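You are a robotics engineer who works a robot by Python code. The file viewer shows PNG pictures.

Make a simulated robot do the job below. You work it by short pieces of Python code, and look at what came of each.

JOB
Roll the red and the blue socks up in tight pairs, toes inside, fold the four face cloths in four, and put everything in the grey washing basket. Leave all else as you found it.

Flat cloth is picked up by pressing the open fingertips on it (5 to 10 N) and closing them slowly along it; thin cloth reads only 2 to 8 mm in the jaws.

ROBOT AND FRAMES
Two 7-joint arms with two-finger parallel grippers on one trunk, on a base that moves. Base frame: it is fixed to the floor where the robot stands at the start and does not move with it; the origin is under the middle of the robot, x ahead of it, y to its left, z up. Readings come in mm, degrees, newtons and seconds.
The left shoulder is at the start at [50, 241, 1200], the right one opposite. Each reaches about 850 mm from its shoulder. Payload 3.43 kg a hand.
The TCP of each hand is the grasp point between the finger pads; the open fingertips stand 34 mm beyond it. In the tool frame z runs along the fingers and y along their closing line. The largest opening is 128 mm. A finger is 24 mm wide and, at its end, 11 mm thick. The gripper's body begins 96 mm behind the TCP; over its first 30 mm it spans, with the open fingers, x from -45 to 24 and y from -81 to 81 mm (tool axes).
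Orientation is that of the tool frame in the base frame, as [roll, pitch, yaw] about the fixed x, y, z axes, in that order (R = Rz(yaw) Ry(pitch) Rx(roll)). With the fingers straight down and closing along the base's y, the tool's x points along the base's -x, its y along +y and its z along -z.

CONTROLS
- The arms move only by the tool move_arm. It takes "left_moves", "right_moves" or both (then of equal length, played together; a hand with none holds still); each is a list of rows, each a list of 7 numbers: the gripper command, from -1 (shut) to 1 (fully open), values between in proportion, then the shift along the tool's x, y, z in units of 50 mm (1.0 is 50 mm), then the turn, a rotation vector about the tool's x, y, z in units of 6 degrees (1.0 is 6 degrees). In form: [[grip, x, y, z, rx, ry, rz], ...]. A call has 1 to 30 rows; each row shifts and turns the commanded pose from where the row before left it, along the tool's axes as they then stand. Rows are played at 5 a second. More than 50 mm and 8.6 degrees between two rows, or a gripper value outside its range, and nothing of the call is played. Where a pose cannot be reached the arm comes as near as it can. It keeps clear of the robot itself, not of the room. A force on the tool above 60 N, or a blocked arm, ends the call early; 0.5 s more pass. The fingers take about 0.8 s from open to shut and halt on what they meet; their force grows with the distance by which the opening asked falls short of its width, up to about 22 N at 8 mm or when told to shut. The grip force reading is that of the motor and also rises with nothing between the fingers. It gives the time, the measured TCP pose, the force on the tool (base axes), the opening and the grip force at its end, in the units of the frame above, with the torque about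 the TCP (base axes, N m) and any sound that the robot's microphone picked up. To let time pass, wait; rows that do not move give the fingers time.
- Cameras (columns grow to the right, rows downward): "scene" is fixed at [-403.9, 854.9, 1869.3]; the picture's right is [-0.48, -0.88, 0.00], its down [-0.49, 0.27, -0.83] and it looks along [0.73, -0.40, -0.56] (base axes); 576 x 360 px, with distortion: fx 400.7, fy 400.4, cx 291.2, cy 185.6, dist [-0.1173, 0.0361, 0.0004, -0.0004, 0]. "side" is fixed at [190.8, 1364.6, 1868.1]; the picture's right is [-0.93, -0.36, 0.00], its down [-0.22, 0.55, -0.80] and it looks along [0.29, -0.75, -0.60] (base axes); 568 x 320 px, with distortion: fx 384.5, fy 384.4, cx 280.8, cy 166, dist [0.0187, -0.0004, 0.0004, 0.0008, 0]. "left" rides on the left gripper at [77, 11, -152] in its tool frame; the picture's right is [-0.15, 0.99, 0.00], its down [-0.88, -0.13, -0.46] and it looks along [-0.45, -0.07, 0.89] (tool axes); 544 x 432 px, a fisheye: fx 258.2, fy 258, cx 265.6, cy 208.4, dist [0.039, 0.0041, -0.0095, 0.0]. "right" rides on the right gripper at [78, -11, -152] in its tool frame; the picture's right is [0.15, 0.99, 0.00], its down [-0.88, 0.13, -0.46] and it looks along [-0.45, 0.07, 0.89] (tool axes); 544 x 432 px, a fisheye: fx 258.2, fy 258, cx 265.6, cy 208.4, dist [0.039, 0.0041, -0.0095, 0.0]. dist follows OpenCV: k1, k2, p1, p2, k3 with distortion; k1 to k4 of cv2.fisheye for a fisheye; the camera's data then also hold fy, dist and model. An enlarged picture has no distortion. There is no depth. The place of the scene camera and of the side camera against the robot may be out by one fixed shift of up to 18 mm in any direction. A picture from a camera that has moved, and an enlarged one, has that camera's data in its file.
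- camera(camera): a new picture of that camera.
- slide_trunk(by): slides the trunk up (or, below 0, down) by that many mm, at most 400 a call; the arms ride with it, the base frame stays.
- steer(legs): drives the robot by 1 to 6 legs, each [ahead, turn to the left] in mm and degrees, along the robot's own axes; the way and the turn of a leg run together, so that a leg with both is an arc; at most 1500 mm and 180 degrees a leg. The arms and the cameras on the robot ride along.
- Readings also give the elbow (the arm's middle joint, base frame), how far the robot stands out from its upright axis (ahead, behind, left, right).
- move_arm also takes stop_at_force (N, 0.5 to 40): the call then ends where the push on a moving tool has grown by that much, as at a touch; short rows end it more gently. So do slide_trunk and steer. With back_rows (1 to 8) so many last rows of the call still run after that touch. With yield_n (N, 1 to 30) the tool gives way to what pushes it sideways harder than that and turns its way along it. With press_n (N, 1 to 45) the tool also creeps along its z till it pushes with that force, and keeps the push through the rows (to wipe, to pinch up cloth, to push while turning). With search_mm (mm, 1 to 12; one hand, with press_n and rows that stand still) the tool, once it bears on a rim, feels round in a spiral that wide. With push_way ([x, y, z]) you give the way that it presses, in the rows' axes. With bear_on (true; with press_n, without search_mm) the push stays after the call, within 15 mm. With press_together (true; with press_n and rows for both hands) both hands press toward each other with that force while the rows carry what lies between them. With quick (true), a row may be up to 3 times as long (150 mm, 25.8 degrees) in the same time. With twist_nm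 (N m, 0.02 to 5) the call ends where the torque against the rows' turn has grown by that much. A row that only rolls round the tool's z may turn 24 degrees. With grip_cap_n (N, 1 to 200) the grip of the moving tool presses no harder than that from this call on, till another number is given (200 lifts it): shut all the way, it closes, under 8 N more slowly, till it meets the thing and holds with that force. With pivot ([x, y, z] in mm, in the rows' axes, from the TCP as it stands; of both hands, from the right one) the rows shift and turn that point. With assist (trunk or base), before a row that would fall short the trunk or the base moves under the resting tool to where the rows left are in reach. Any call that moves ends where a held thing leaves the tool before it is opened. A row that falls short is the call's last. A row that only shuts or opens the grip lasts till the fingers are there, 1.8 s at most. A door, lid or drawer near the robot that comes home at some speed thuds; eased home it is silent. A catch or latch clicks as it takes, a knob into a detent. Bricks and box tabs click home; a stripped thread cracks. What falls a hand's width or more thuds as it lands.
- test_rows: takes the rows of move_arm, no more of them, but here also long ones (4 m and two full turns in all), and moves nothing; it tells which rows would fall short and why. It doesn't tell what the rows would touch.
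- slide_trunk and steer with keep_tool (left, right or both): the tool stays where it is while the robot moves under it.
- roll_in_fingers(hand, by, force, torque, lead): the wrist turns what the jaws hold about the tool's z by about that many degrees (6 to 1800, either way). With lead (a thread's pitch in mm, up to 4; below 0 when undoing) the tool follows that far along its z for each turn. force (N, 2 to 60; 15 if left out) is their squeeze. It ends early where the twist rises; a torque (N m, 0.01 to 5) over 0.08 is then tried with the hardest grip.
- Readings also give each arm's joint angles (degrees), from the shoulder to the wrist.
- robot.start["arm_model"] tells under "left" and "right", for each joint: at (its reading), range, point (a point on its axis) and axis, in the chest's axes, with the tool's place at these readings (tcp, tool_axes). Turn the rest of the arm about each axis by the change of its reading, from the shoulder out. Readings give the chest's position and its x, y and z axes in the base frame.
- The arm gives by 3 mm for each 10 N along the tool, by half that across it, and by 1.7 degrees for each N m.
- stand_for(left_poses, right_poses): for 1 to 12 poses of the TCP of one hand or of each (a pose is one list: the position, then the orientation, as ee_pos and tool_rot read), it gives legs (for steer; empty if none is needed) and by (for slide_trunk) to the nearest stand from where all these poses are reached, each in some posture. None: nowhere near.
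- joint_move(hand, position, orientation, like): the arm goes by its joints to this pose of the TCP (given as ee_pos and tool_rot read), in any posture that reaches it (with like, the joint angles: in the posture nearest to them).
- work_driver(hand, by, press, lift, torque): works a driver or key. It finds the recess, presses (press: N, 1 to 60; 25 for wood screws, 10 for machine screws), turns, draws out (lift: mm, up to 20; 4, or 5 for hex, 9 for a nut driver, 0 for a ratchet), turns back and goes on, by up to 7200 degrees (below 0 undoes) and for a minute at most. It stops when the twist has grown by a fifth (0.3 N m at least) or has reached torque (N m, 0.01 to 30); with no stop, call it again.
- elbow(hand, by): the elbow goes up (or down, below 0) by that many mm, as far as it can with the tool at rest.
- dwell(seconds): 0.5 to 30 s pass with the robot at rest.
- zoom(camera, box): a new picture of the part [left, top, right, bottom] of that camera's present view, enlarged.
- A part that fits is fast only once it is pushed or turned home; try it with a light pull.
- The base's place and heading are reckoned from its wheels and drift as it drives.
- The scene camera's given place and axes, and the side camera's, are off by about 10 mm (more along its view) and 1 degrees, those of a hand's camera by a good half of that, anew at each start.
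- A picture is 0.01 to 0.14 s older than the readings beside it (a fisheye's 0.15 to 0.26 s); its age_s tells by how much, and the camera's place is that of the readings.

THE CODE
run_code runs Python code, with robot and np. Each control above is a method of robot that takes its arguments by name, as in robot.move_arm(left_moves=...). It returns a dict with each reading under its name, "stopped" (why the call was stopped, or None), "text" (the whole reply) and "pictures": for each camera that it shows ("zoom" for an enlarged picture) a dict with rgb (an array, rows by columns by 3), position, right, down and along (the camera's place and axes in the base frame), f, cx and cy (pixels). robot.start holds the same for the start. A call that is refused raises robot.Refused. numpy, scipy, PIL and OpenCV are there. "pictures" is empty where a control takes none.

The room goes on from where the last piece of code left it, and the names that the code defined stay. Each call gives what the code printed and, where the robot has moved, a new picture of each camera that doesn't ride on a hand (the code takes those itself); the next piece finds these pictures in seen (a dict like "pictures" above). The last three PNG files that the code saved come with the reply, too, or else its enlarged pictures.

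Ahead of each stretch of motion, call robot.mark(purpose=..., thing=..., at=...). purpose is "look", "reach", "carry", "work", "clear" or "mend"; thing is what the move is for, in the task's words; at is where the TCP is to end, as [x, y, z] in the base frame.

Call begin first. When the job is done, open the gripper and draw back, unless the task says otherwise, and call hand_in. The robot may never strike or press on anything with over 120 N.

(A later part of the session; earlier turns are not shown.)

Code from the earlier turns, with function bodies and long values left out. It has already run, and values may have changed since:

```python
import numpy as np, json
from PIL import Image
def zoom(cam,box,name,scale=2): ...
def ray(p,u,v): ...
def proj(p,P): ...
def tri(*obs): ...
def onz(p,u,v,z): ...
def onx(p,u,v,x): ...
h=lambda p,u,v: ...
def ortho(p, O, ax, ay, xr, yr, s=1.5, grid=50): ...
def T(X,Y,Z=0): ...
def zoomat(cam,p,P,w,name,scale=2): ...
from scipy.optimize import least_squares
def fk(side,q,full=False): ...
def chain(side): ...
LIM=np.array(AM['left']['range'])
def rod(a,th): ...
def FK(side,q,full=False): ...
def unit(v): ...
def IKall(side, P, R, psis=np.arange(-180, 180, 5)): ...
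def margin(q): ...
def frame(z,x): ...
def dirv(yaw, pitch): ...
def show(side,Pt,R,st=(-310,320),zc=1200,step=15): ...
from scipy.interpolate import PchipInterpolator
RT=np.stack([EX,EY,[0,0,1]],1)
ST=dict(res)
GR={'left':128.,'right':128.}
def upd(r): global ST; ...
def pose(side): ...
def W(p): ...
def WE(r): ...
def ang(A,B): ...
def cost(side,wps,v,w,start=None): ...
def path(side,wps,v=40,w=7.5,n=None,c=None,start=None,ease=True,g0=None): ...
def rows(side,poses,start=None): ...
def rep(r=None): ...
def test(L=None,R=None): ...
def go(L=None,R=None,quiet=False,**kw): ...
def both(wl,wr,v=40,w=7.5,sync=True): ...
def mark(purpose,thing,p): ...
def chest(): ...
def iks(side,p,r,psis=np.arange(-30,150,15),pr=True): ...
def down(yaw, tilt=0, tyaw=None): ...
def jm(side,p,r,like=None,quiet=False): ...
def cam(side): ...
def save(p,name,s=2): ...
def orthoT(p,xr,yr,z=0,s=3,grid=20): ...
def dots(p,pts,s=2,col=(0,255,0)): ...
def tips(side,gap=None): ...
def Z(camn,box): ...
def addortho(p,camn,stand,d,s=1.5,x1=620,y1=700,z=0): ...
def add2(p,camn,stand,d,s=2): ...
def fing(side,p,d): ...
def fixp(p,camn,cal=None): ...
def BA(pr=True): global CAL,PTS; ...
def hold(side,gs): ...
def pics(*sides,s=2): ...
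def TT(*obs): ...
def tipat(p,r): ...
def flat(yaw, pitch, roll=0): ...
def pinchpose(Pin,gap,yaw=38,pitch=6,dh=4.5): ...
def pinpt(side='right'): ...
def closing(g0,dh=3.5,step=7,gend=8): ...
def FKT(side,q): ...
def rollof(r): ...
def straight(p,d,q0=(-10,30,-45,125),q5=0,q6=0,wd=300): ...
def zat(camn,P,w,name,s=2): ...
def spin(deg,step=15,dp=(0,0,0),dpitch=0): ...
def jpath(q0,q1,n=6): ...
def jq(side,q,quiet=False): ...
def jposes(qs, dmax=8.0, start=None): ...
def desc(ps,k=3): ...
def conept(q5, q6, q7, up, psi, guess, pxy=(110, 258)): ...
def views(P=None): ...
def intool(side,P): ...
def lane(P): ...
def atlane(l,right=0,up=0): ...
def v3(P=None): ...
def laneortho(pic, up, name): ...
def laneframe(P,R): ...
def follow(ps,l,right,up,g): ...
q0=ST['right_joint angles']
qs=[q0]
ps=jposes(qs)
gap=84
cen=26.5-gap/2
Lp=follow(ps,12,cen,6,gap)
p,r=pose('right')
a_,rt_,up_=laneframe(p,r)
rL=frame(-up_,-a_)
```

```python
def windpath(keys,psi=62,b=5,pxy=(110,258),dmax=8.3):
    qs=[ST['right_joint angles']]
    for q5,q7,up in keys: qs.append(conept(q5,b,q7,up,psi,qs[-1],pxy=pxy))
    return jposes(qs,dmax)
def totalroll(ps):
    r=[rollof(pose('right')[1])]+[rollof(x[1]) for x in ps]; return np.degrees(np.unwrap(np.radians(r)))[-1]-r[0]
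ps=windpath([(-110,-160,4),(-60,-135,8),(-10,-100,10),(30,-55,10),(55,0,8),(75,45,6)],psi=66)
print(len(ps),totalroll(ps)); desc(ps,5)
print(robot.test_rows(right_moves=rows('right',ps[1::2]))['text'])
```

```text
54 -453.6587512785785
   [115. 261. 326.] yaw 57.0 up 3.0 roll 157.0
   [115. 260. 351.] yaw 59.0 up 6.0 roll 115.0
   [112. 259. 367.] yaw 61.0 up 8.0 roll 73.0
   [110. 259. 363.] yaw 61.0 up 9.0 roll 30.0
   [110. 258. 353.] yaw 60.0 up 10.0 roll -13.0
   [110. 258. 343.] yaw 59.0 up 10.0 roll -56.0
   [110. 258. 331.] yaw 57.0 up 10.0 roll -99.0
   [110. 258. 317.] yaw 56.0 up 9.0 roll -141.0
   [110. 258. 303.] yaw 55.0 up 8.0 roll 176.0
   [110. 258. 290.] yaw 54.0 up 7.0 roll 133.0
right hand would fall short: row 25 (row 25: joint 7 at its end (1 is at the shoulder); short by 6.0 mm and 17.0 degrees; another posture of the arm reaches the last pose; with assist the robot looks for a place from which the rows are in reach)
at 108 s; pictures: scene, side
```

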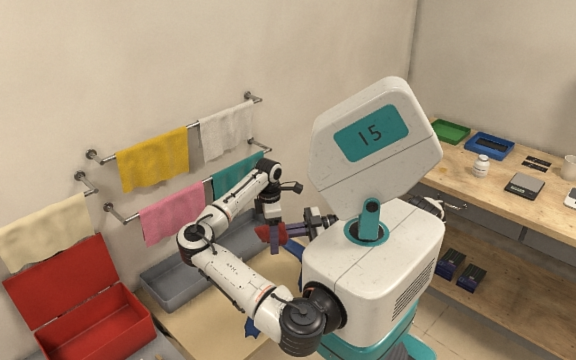

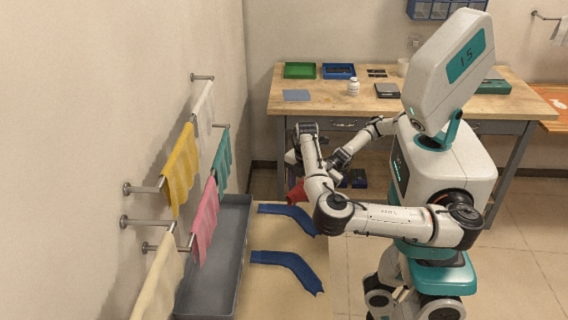

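```python
best=None
for psi,b in ((62,6),(58,6),(62,10),(55,8),(58,12)):
    ps=windpath([(-110,-165,4),(-60,-155,8),(-10,-135,10),(35,-90,10),(65,-20,8),(80,40,6)],psi=psi,b=b)
    t=robot.test_rows(right_moves=rows('right',ps[1::2]))['text']; Pz=np.array([x[0] for x in ps]); print(psi,b,len(ps),round(totalroll(ps)),Pz.min(0).round(),Pz.max(0).round(),t[:100])
    if best is None and t.startswith('every'): best=ps
```

```text
62 6 54 -459 [109. 258. 260.] [113. 259. 340.] every row is in reach
58 6 55 -464 [109. 257. 246.] [111. 260. 312.] right hand would fall short: row 25, 26 (row 25: joint 7 at its end (1 is at the shoulder); short by
62 10 55 -462 [109. 257. 240.] [123. 265. 360.] right hand would fall short: row 25, 26 (row 25: joint 7 at its end (1 is at the shoulder); short by
55 8 55 -468 [107. 257. 229.] [112. 260. 299.] every row is in reach
58 12 55 -467 [109. 256. 220.] [125. 264. 338.] right hand would fall short: row 25, 26 (row 25: joint 7 at its end (1 is at the shoulder); short by
at 108 s; pictures: scene, side
```

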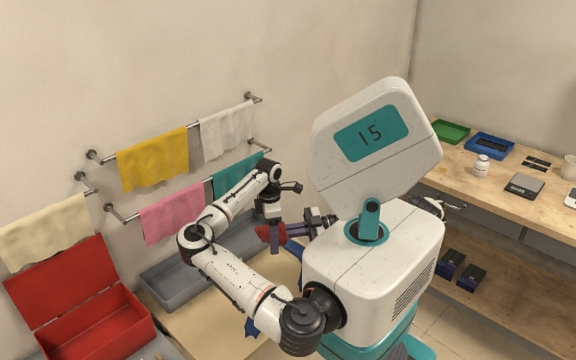

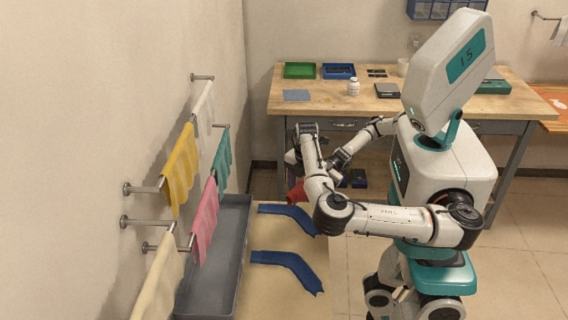

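```python
mark('mend','red socks',[165,450,300])
Lp=path('left',[(atlane(8,0,8),rL,112),(atlane(-70,0,10),rL,112),([165,450,300],down(42,22,-50),100)],v=36)
go(L=Lp,grip_cap_n=200,quiet=True)
mark('mend','red socks',best[-1][0])
go(R=best,grip_cap_n=200)
V=views()
```

```text
Traceback (most recent call last):
  File "code56", line 6, in <module>
    go(R=best,grip_cap_n=200)
    ~~^^^^^^^^^^^^^^^^^^^^^^^
  File "code11", line 51, in go
    r=upd(robot.move_arm(**k))
          ~~~~~~~~~~~~~~^^^^^
Refused: row 16 steps farther than a row can; nothing moved
at 110 s; pictures: scene, side
```

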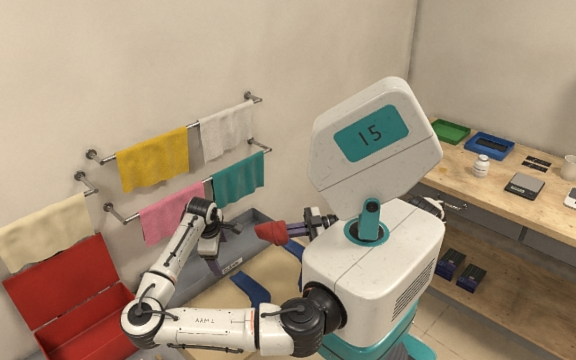

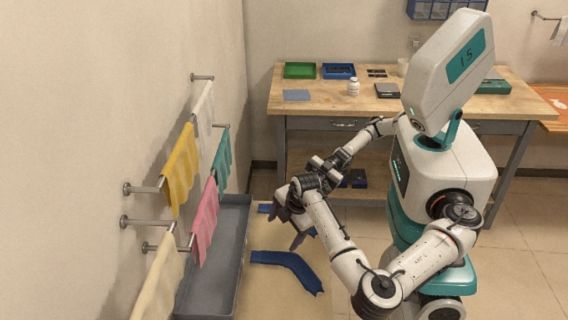

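```python
rep(); V=views()
```

```text
L p [165.3 449.5 300.5] z [ 0.24 -0.28 -0.93] x [-0.75 -0.66  0.01] F [-0.6  0.3  1.8] gap 98.9 gf 0.1 q [ 90.  46. -76. 110.  90. -82. 106.]
R p [108.9 259.1 291.1] z [ 0.57  0.82 -0.  ] x [ 0.26 -0.18 -0.95] F [ 2.5 -2.7 -3.5] gap 4.4 gf 7.8 q [  15.   58.  -42.  133. -154.    5. -174.]
t 110.3 stopped None chest [50.5, 352.1, 1200.2] {"left joints allow a turn about the tool's z of": [270.0, -60.0], 'left_mean force': [-3.25, -6.56, 0.41], 'right_mean force': [7.05, 5.72, -5.4], "right joints allow a turn about the tool's z of": [360.0, -10.0], 'stopped in row 12 (left hand)': 'the held thing left the tool; the commanded pose is now the measured one'}
at 110 s; pictures: a.png, b.png, c.png
```

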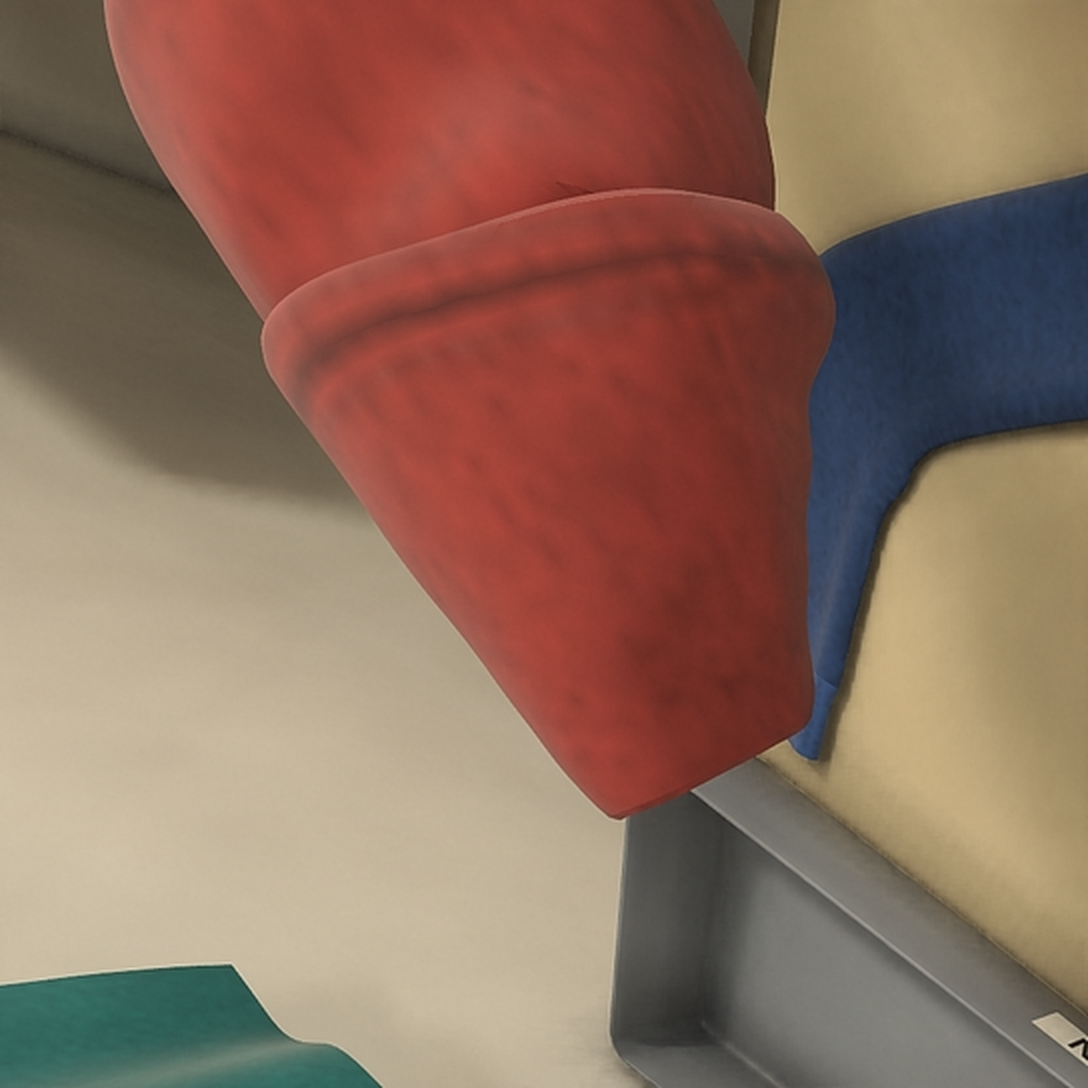

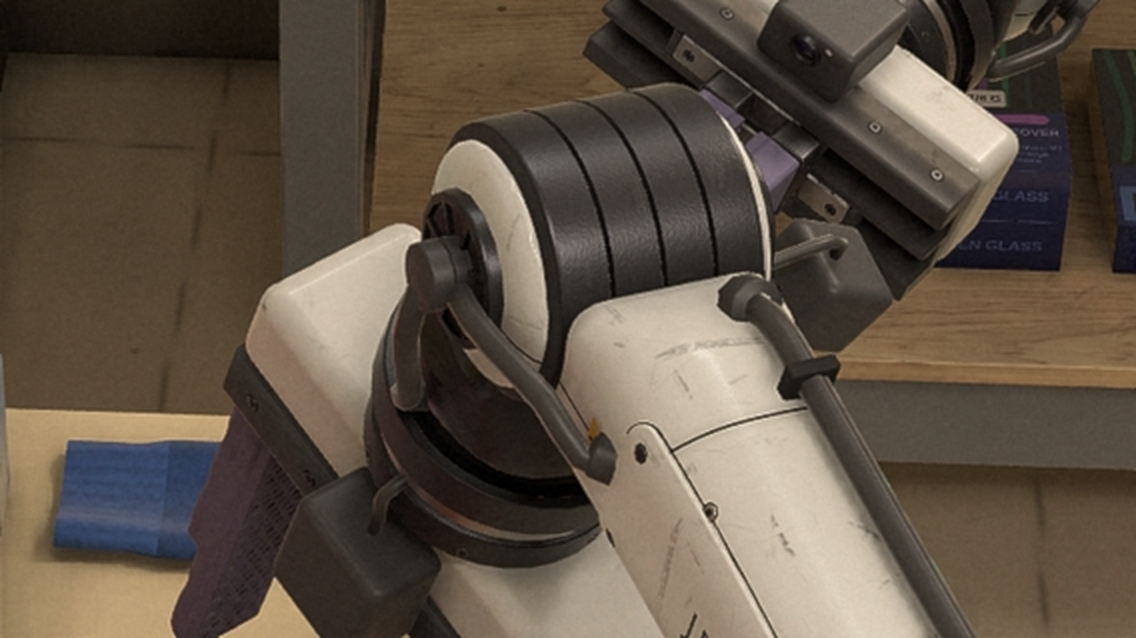

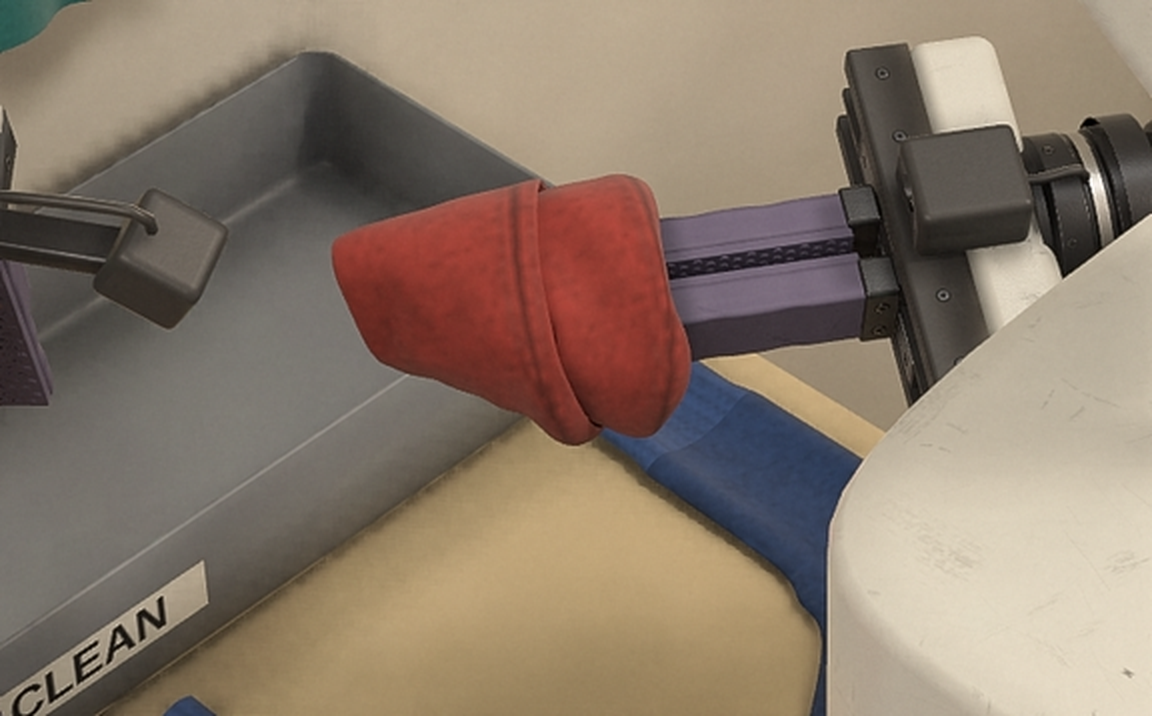

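```python
ps=windpath([(-110,-165,4),(-60,-155,8),(-10,-135,10),(35,-90,10),(65,-20,8),(80,40,6)],psi=62,b=6,dmax=8.0)
print(len(ps),robot.test_rows(right_moves=rows('right',ps[1::2]))['text'])
mark('mend','red socks',ps[29][0])
go(R=ps[:30],grip_cap_n=200)
V=views()
```

```text
Traceback (most recent call last):
  File "code58", line 2, in <module>
    ps=windpath([(-110,-165,4),(-60,-155,8),(-10,-135,10),(35,-90,10),(65,-20,8),(80,40,6)],psi=62,b=6,dmax=8.0)
  File "code54", line 4, in windpath
    for q5,q7,up in keys: qs.append(conept(q5,b,q7,up,psi,qs[-1],pxy=pxy))
                                    ~~~~~~^^^^^^^^^^^^^^^^^^^^^^^^^^^^^^^
  File "code34", line 21, in conept
    s=least_squares(f,guess[:4],bounds=(LIM[:4,0]+4,np.minimum(LIM[:4,1]-4,[170,147,147,133]))); return list(s.x)+[q5,q6,q7]
ValueError: Initial guess is outside of provided bounds
at 110 s; pictures: none, as the robot has not moved
```

```python
def conept(q5,q6,q7,up,psi,guess,pxy=(110,258)):
    c,A=chest(); S=np.array([50,-241.2,0]); lo=LIM[:4,0]+4; hi=np.minimum(LIM[:4,1]-4,[170,147,147,133])
    def f(x):
        P,R,pts,_=FK('right',list(x)+[q5,q6,q7],True); u=unit(pts[5]-S); dn=np.array([-0.3,0,-1.]); dn=unit(dn-u*(dn@u)); out=-np.cross(u,dn)
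        e=pts[3]-S; ps=np.degrees(np.arctan2(e@out,e@dn)); Pt=A@P+c
        return np.r_[(ps-psi)*5,(np.degrees(np.arcsin(R[2,2]))-up)*10,(Pt[:2]-pxy)*0.3]
    s=least_squares(f,np.clip(guess[:4],lo+.1,hi-.1),bounds=(lo,hi)); return list(s.x)+[q5,q6,q7]
def rep(r=None):
    for s in('left','right'):
        p,R=pose(s); print(s[0].upper(),'p',p.round(1),'z',R[:,2].round(2),'x',R[:,0].round(2),'F',(RT.T@np.array(ST[s+'_ft_force'])).round(1),'gap',ST[s+'_finger_gap'],'gf',ST[s+'_gripper_force'],'q',np.array(ST[s+'_joint angles']).round(0))
    if r: print('t',ST['time_s'],'stopped',r.get('stopped'),'chestz',ST['chest position'][2],{k:v for k,v in r.items() if k not in robot.start and k!='pictures' and 'mean' not in k and 'allow' not in k})
ps=windpath([(-110,-165,4),(-60,-155,8),(-10,-135,10),(35,-90,10),(65,-20,8),(80,40,6)],psi=62,b=6,dmax=8.0)
print(len(ps),robot.test_rows(right_moves=rows('right',ps[1::2]))['text'])
mark('mend','red socks',ps[29][0])
go(R=ps[:30],grip_cap_n=200)
V=views()
```

```text
56 every row is in reach
L p [165.  449.5 300.1] z [ 0.24 -0.28 -0.93] x [-0.75 -0.66  0.01] F [-0.6  0.1  1.7] gap 98.9 gf 0.1 q [ 90.  46. -76. 111.  90. -82. 106.]
R p [109.6 257.6 305.4] z [0.56 0.81 0.18] x [ 0.53 -0.52  0.67] F [ 4.9 -2.2 -4.2] gap 3.4 gf 21.7 q [ 41.  64. -77. 129. -98. -24.  19.]
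t 116.8 stopped None chestz 1200.2 {}
at 118 s; pictures: scene, side, a.png, b.png, c.png
```

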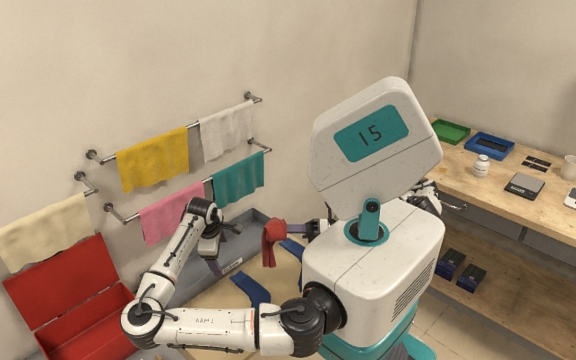

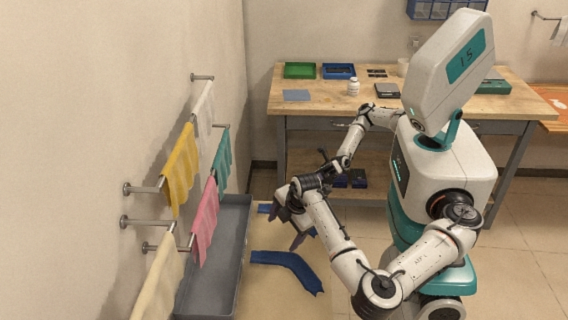

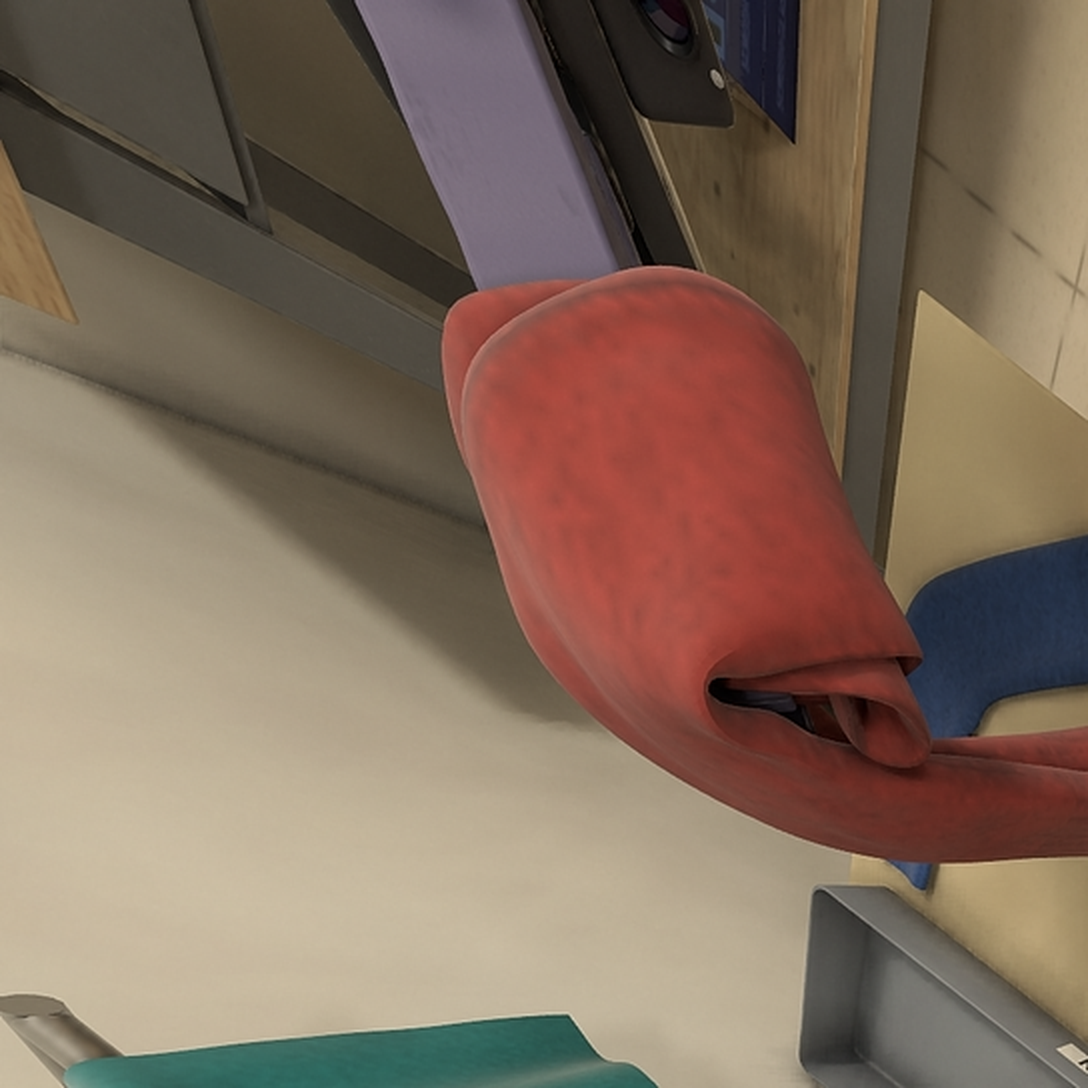

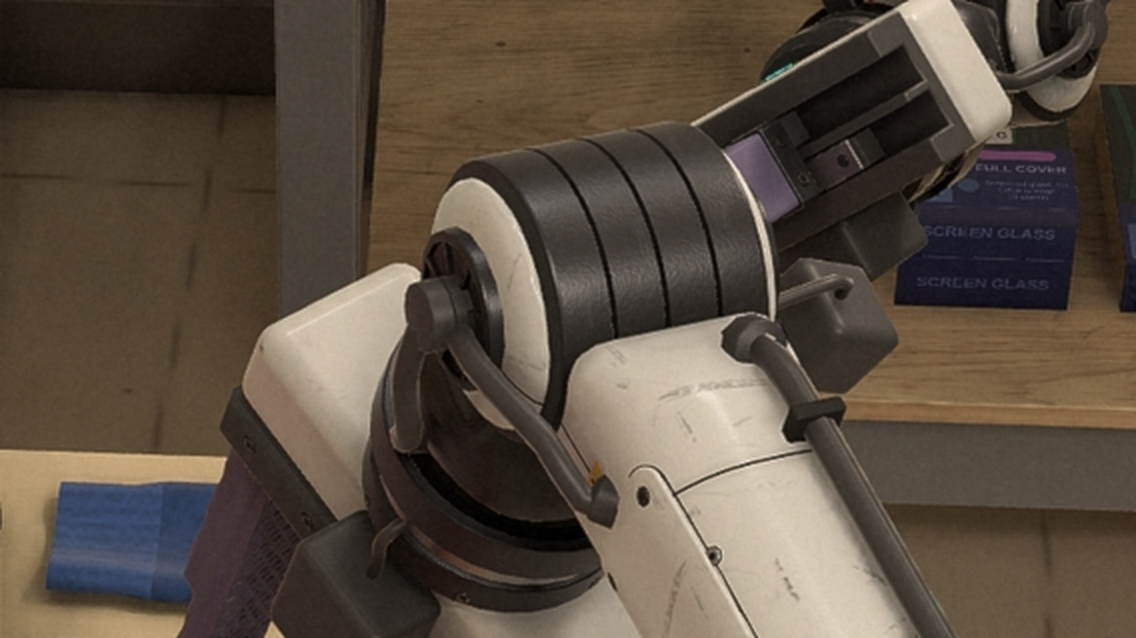

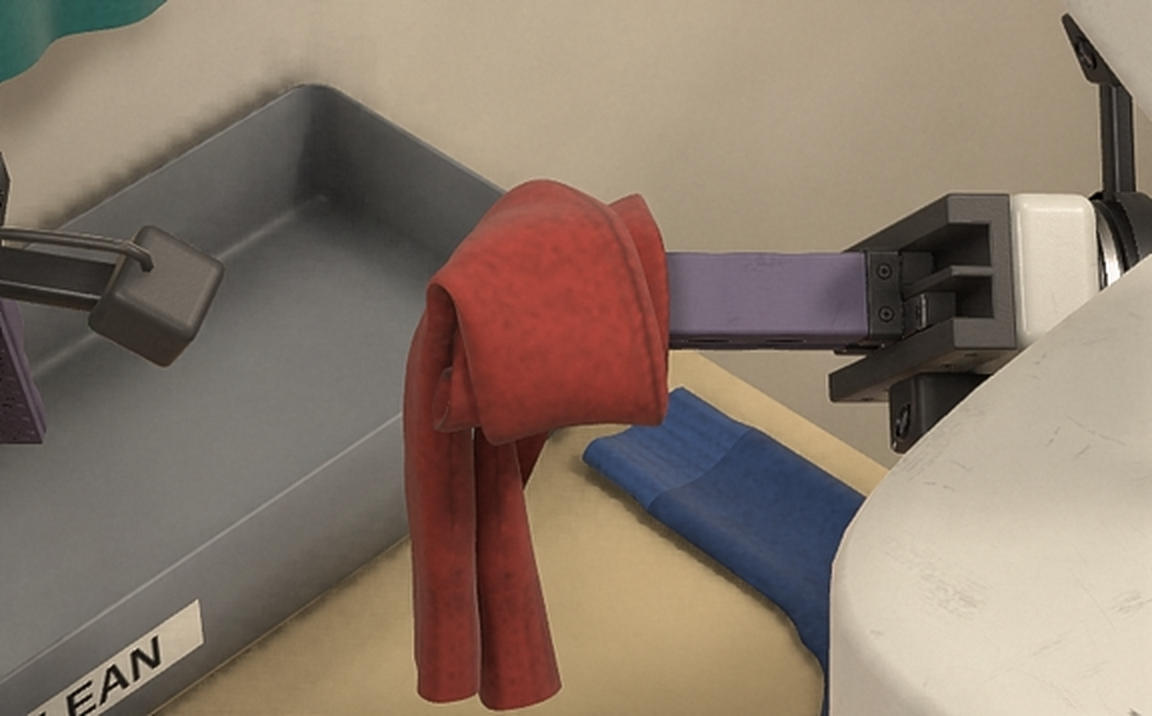

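```python
p,r=pose('right'); a_,rt_,up_=laneframe(p,r); print(rollof(r))
save(Z('right',[170,100,380,310]),'a.png')
zs=zat('scene',p-[0,0,60],130,'b.png')
# side view on the vertical plane through the axis: up = up, left = toward the fingertips
Image.fromarray(ortho(zs,W(p+a_*34+rt_*10),RT@up_,RT@a_,(-190,70),(-140,70),s=4,grid=10)).save('c.png')
```

```text
-47.25230445154493
at 118 s; pictures: a.png, b.png, c.png
```

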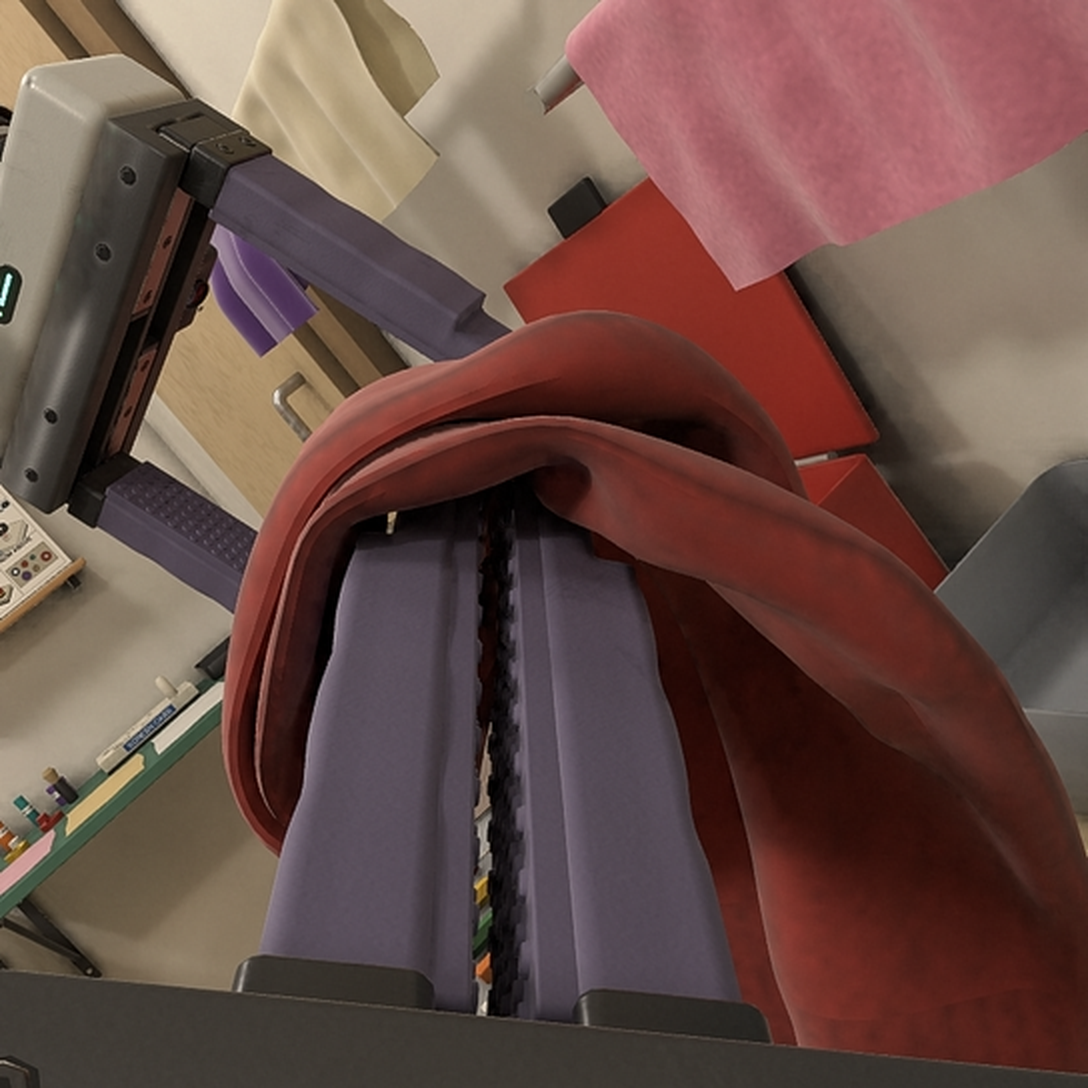

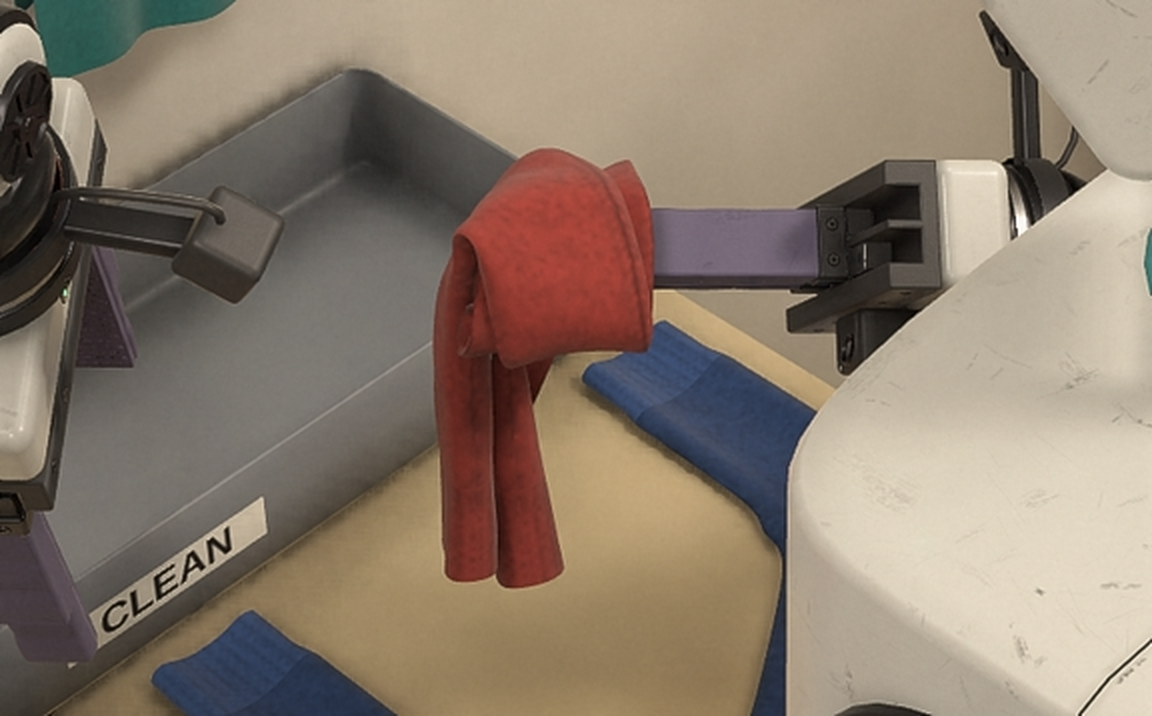

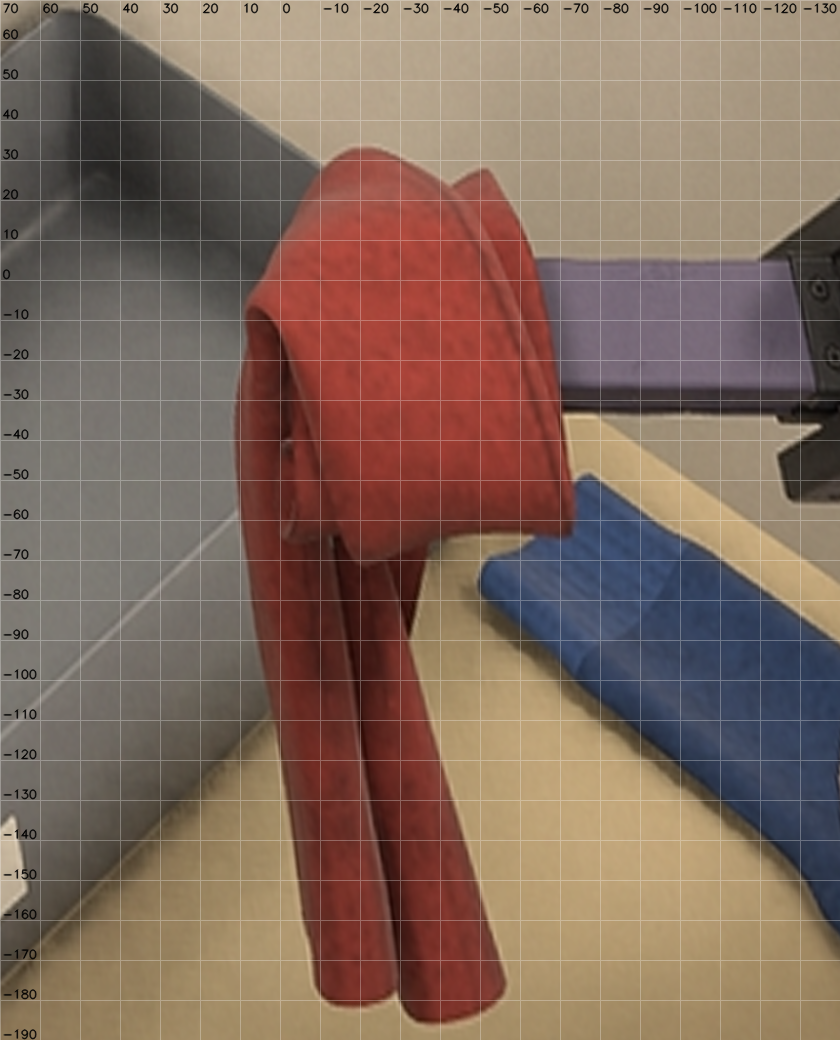

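```python
def spinpath(keys,dmax=8.0):
    # keys: (position, yaw, up, added roll)
    p,r=pose('right'); z=r[:,2]; k0=np.r_[p,np.degrees(np.arctan2(z[1],z[0])),np.degrees(np.arcsin(z[2])),rollof(r)]
    K=np.array([k0]+[np.r_[k[0],k[1],k[2],k0[5]+k[3]] for k in keys])
    s=np.r_[0,np.cumsum(np.linalg.norm(np.diff(K[:,3:],axis=0),axis=1)+1e-3)]; I=PchipInterpolator(s,K); out=[]
    for u in np.linspace(0,s[-1],1500)[1:]:
        k=I(u); R=flat(k[3],-k[4],k[5])
        if ang(r,R)>=dmax or np.linalg.norm(k[:3]-p)>35: out.append((k[:3],R,GR['right'])); p,r=k[:3],R
    if ang(r,R)>1: out.append((k[:3],R,GR['right']))
    return out
p,r=pose('right')
ps=spinpath([(p+[-4,-4,35],55,26,8),(p+[-6,-6,45],55,28,50),(p+[-4,-4,35],55,24,110)])
test(R=ps)
mark('work','red socks',ps[-1][0])
go(R=ps)
def v4():
    global p,r,a_,rt_,up_
    p,r=pose('right'); a_,rt_,up_=laneframe(p,r); print('roll',rollof(r))
    save(Z('right',[170,100,380,310]),'a.png'); zat('left',p-[0,0,20],200,'b.png')
    zs=zat('scene',p-[0,0,40],120,'x.png')
    Image.fromarray(ortho(zs,W(p+a_*34),RT@up_,RT@a_,(-160,70),(-140,70),s=4,grid=10)).save('c.png')
v4()
```

```text
test 15 rows: every row is in reach
L p [164.9 449.5 300.4] z [ 0.24 -0.28 -0.93] x [-0.75 -0.66  0.01] F [-0.9  0.2  1.6] gap 98.9 gf 0.1 q [ 90.  46. -77. 111.  90. -82. 106.]
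R p [105.8 253.8 339.6] z [0.52 0.75 0.41] x [-0.84  0.36  0.41] F [ 4.1 -3.6 -4.5] gap 3.4 gf 21.4 q [  28.   58.  -64.  125. -118.  -32.  -77.]
t 121.1 stopped None chestz 1200.7 {}
roll 62.93206495414746
at 122 s; pictures: scene, side, b.png, x.png, c.png
```

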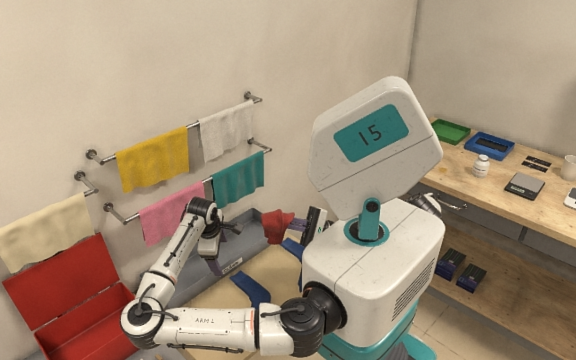

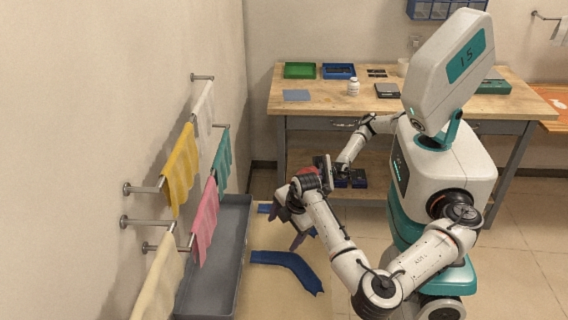

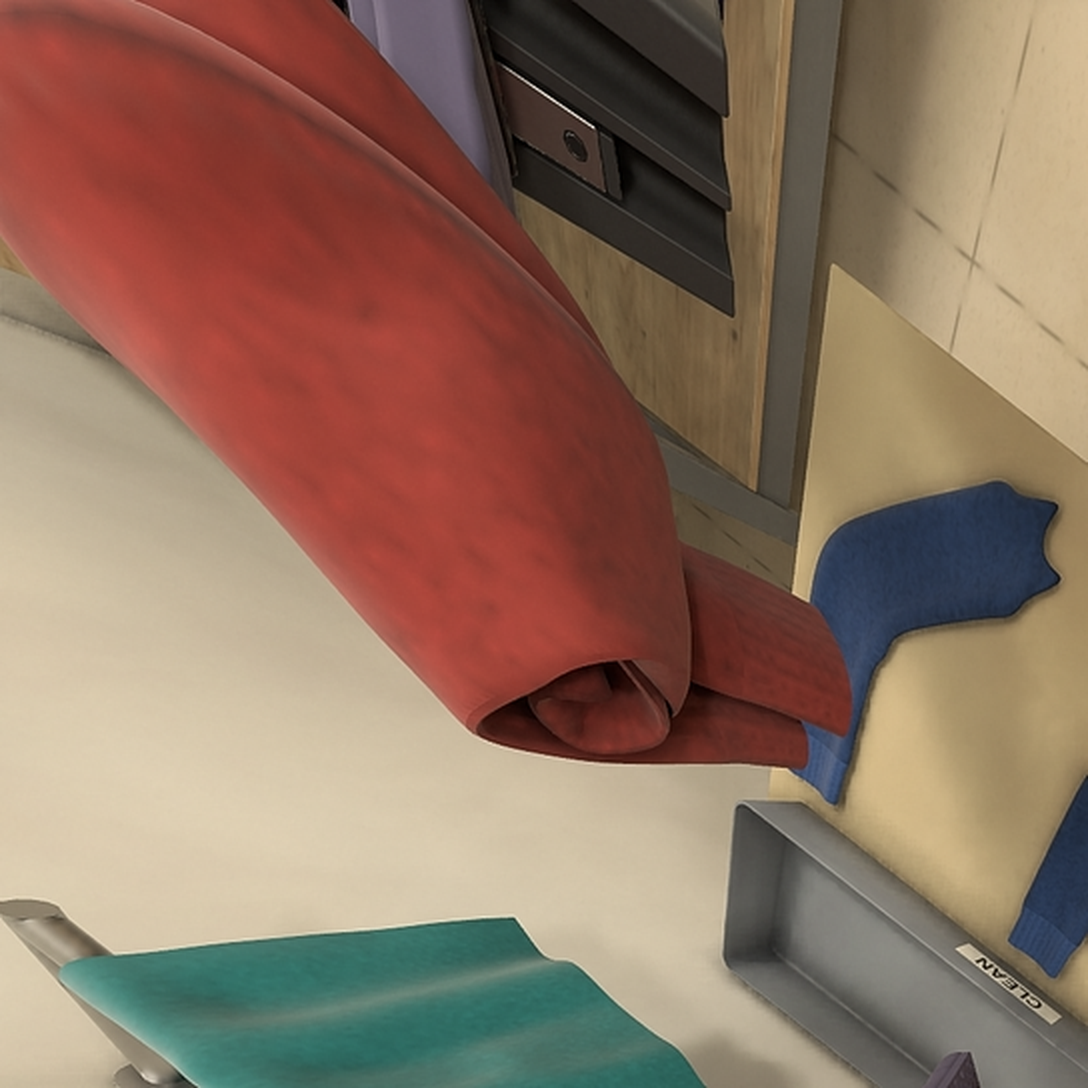

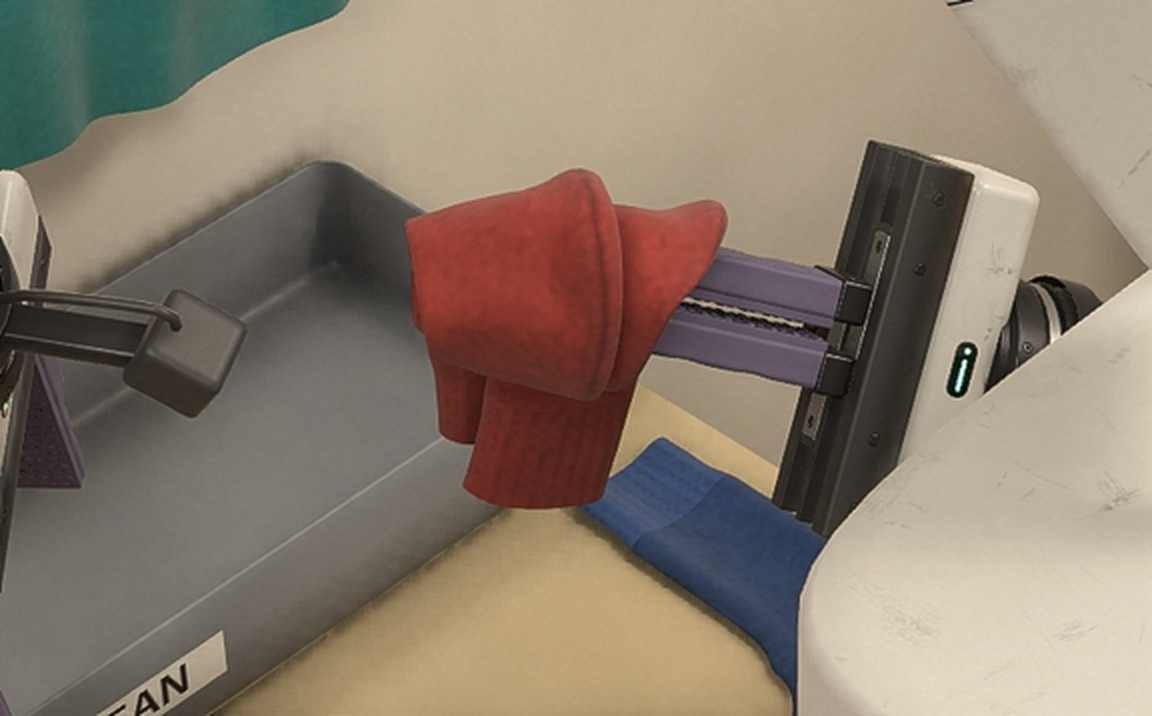

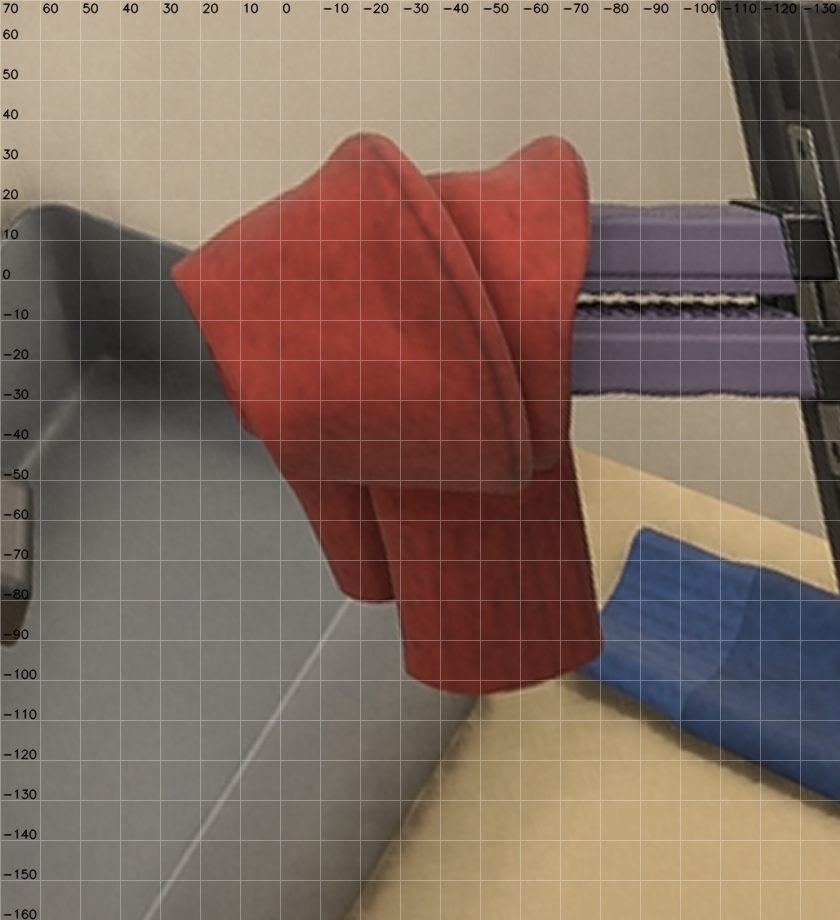

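```python
best=None
for psi,b in ((60,-12),(55,-12),(66,-12),(60,-20),(50,-8),(45,-10)):
    ps=windpath([(-110,-20,22),(-100,60,20),(-75,125,18),(-30,160,16)],psi=psi,b=b,dmax=8.0)
    t=robot.test_rows(right_moves=rows('right',ps[1::2]))['text']; Pz=np.array([x[0] for x in ps]); print(psi,b,len(ps),round(totalroll(ps)),Pz.min(0).round(),Pz.max(0).round(),t[:110])
    if best is None and t.startswith('every'): best=ps
desc(best,4)
```

```text
60 -12 40 -322 [107. 258. 348.] [143. 275. 398.] every row is in reach
55 -12 40 -329 [106. 258. 344.] [141. 274. 379.] every row is in reach
66 -12 39 -313 [110. 256. 356.] [146. 276. 427.] every row is in reach
60 -20 40 -324 [106. 257. 327.] [156. 282. 402.] every row is in reach
50 -8 41 -334 [106. 258. 345.] [131. 269. 364.] every row is in reach
45 -10 42 -341 [104. 258. 329.] [133. 273. 347.] every row is in reach
   [109. 262. 369.] yaw 53.0 up 23.0 roll 30.0
   [110. 258. 379.] yaw 52.0 up 22.0 roll -3.0
   [110. 258. 374.] yaw 51.0 up 21.0 roll -36.0
   [111. 258. 369.] yaw 51.0 up 21.0 roll -68.0
   [112. 259. 364.] yaw 50.0 up 20.0 roll -101.0
   [115. 261. 362.] yaw 50.0 up 19.0 roll -134.0
   [119. 264. 363.] yaw 49.0 up 18.0 roll -167.0
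   [127. 266. 369.] yaw 48.0 up 18.0 roll 160.0
   [138. 270. 383.] yaw 48.0 up 17.0 roll 128.0
   [143. 275. 398.] yaw 50.0 up 16.0 roll 101.0
at 122 s; pictures: scene, side
```

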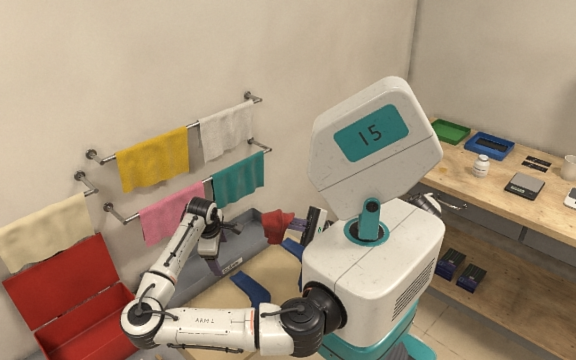

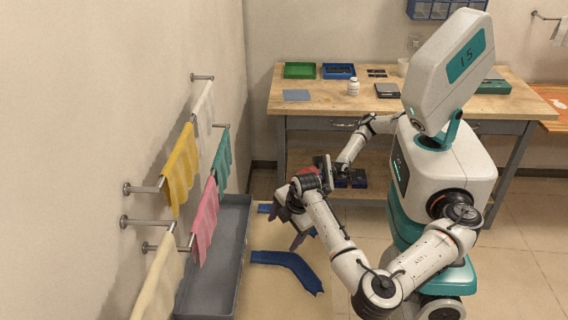

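```python
ps=windpath([(-110,-20,22),(-100,60,20),(-75,125,18),(-30,160,16)],psi=50,b=-8,dmax=8.0)
mark('mend','red socks',ps[-1][0])
go(R=ps)
def v4():
    global p,r,a_,rt_,up_
    p,r=pose('right'); a_,rt_,up_=laneframe(p,r); print('roll',rollof(r))
    zs=zat('scene',p-[0,0,50],150,'x.png')
    save(Z('right',[170,100,380,310]),'a.png'); zat('left',p-[0,0,20],220,'b.png')
    Image.fromarray(ortho(zs,W(p+a_*34),RT@up_,RT@a_,(-190,70),(-140,70),s=4,grid=10)).save('c.png')
v4()
```

```text
L p [165.  449.5 300.5] z [ 0.24 -0.28 -0.93] x [-0.75 -0.66  0.01] F [-1.5  0.2  2.1] gap 98.9 gf 0.0 q [ 90.  46. -76. 111.  90. -82. 106.]
R p [130.9 269.1 358. ] z [0.67 0.69 0.27] x [-0.73  0.69  0.02] F [ 4.3 -1.9 -6.2] gap 3.1 gf 21.7 q [  9.  42. -35. 133. -30.  -9. 160.]
t 130.7 stopped None chestz 1199.9 {}
roll 88.54576712183297
at 132 s; pictures: scene, side, a.png, b.png, c.png
```

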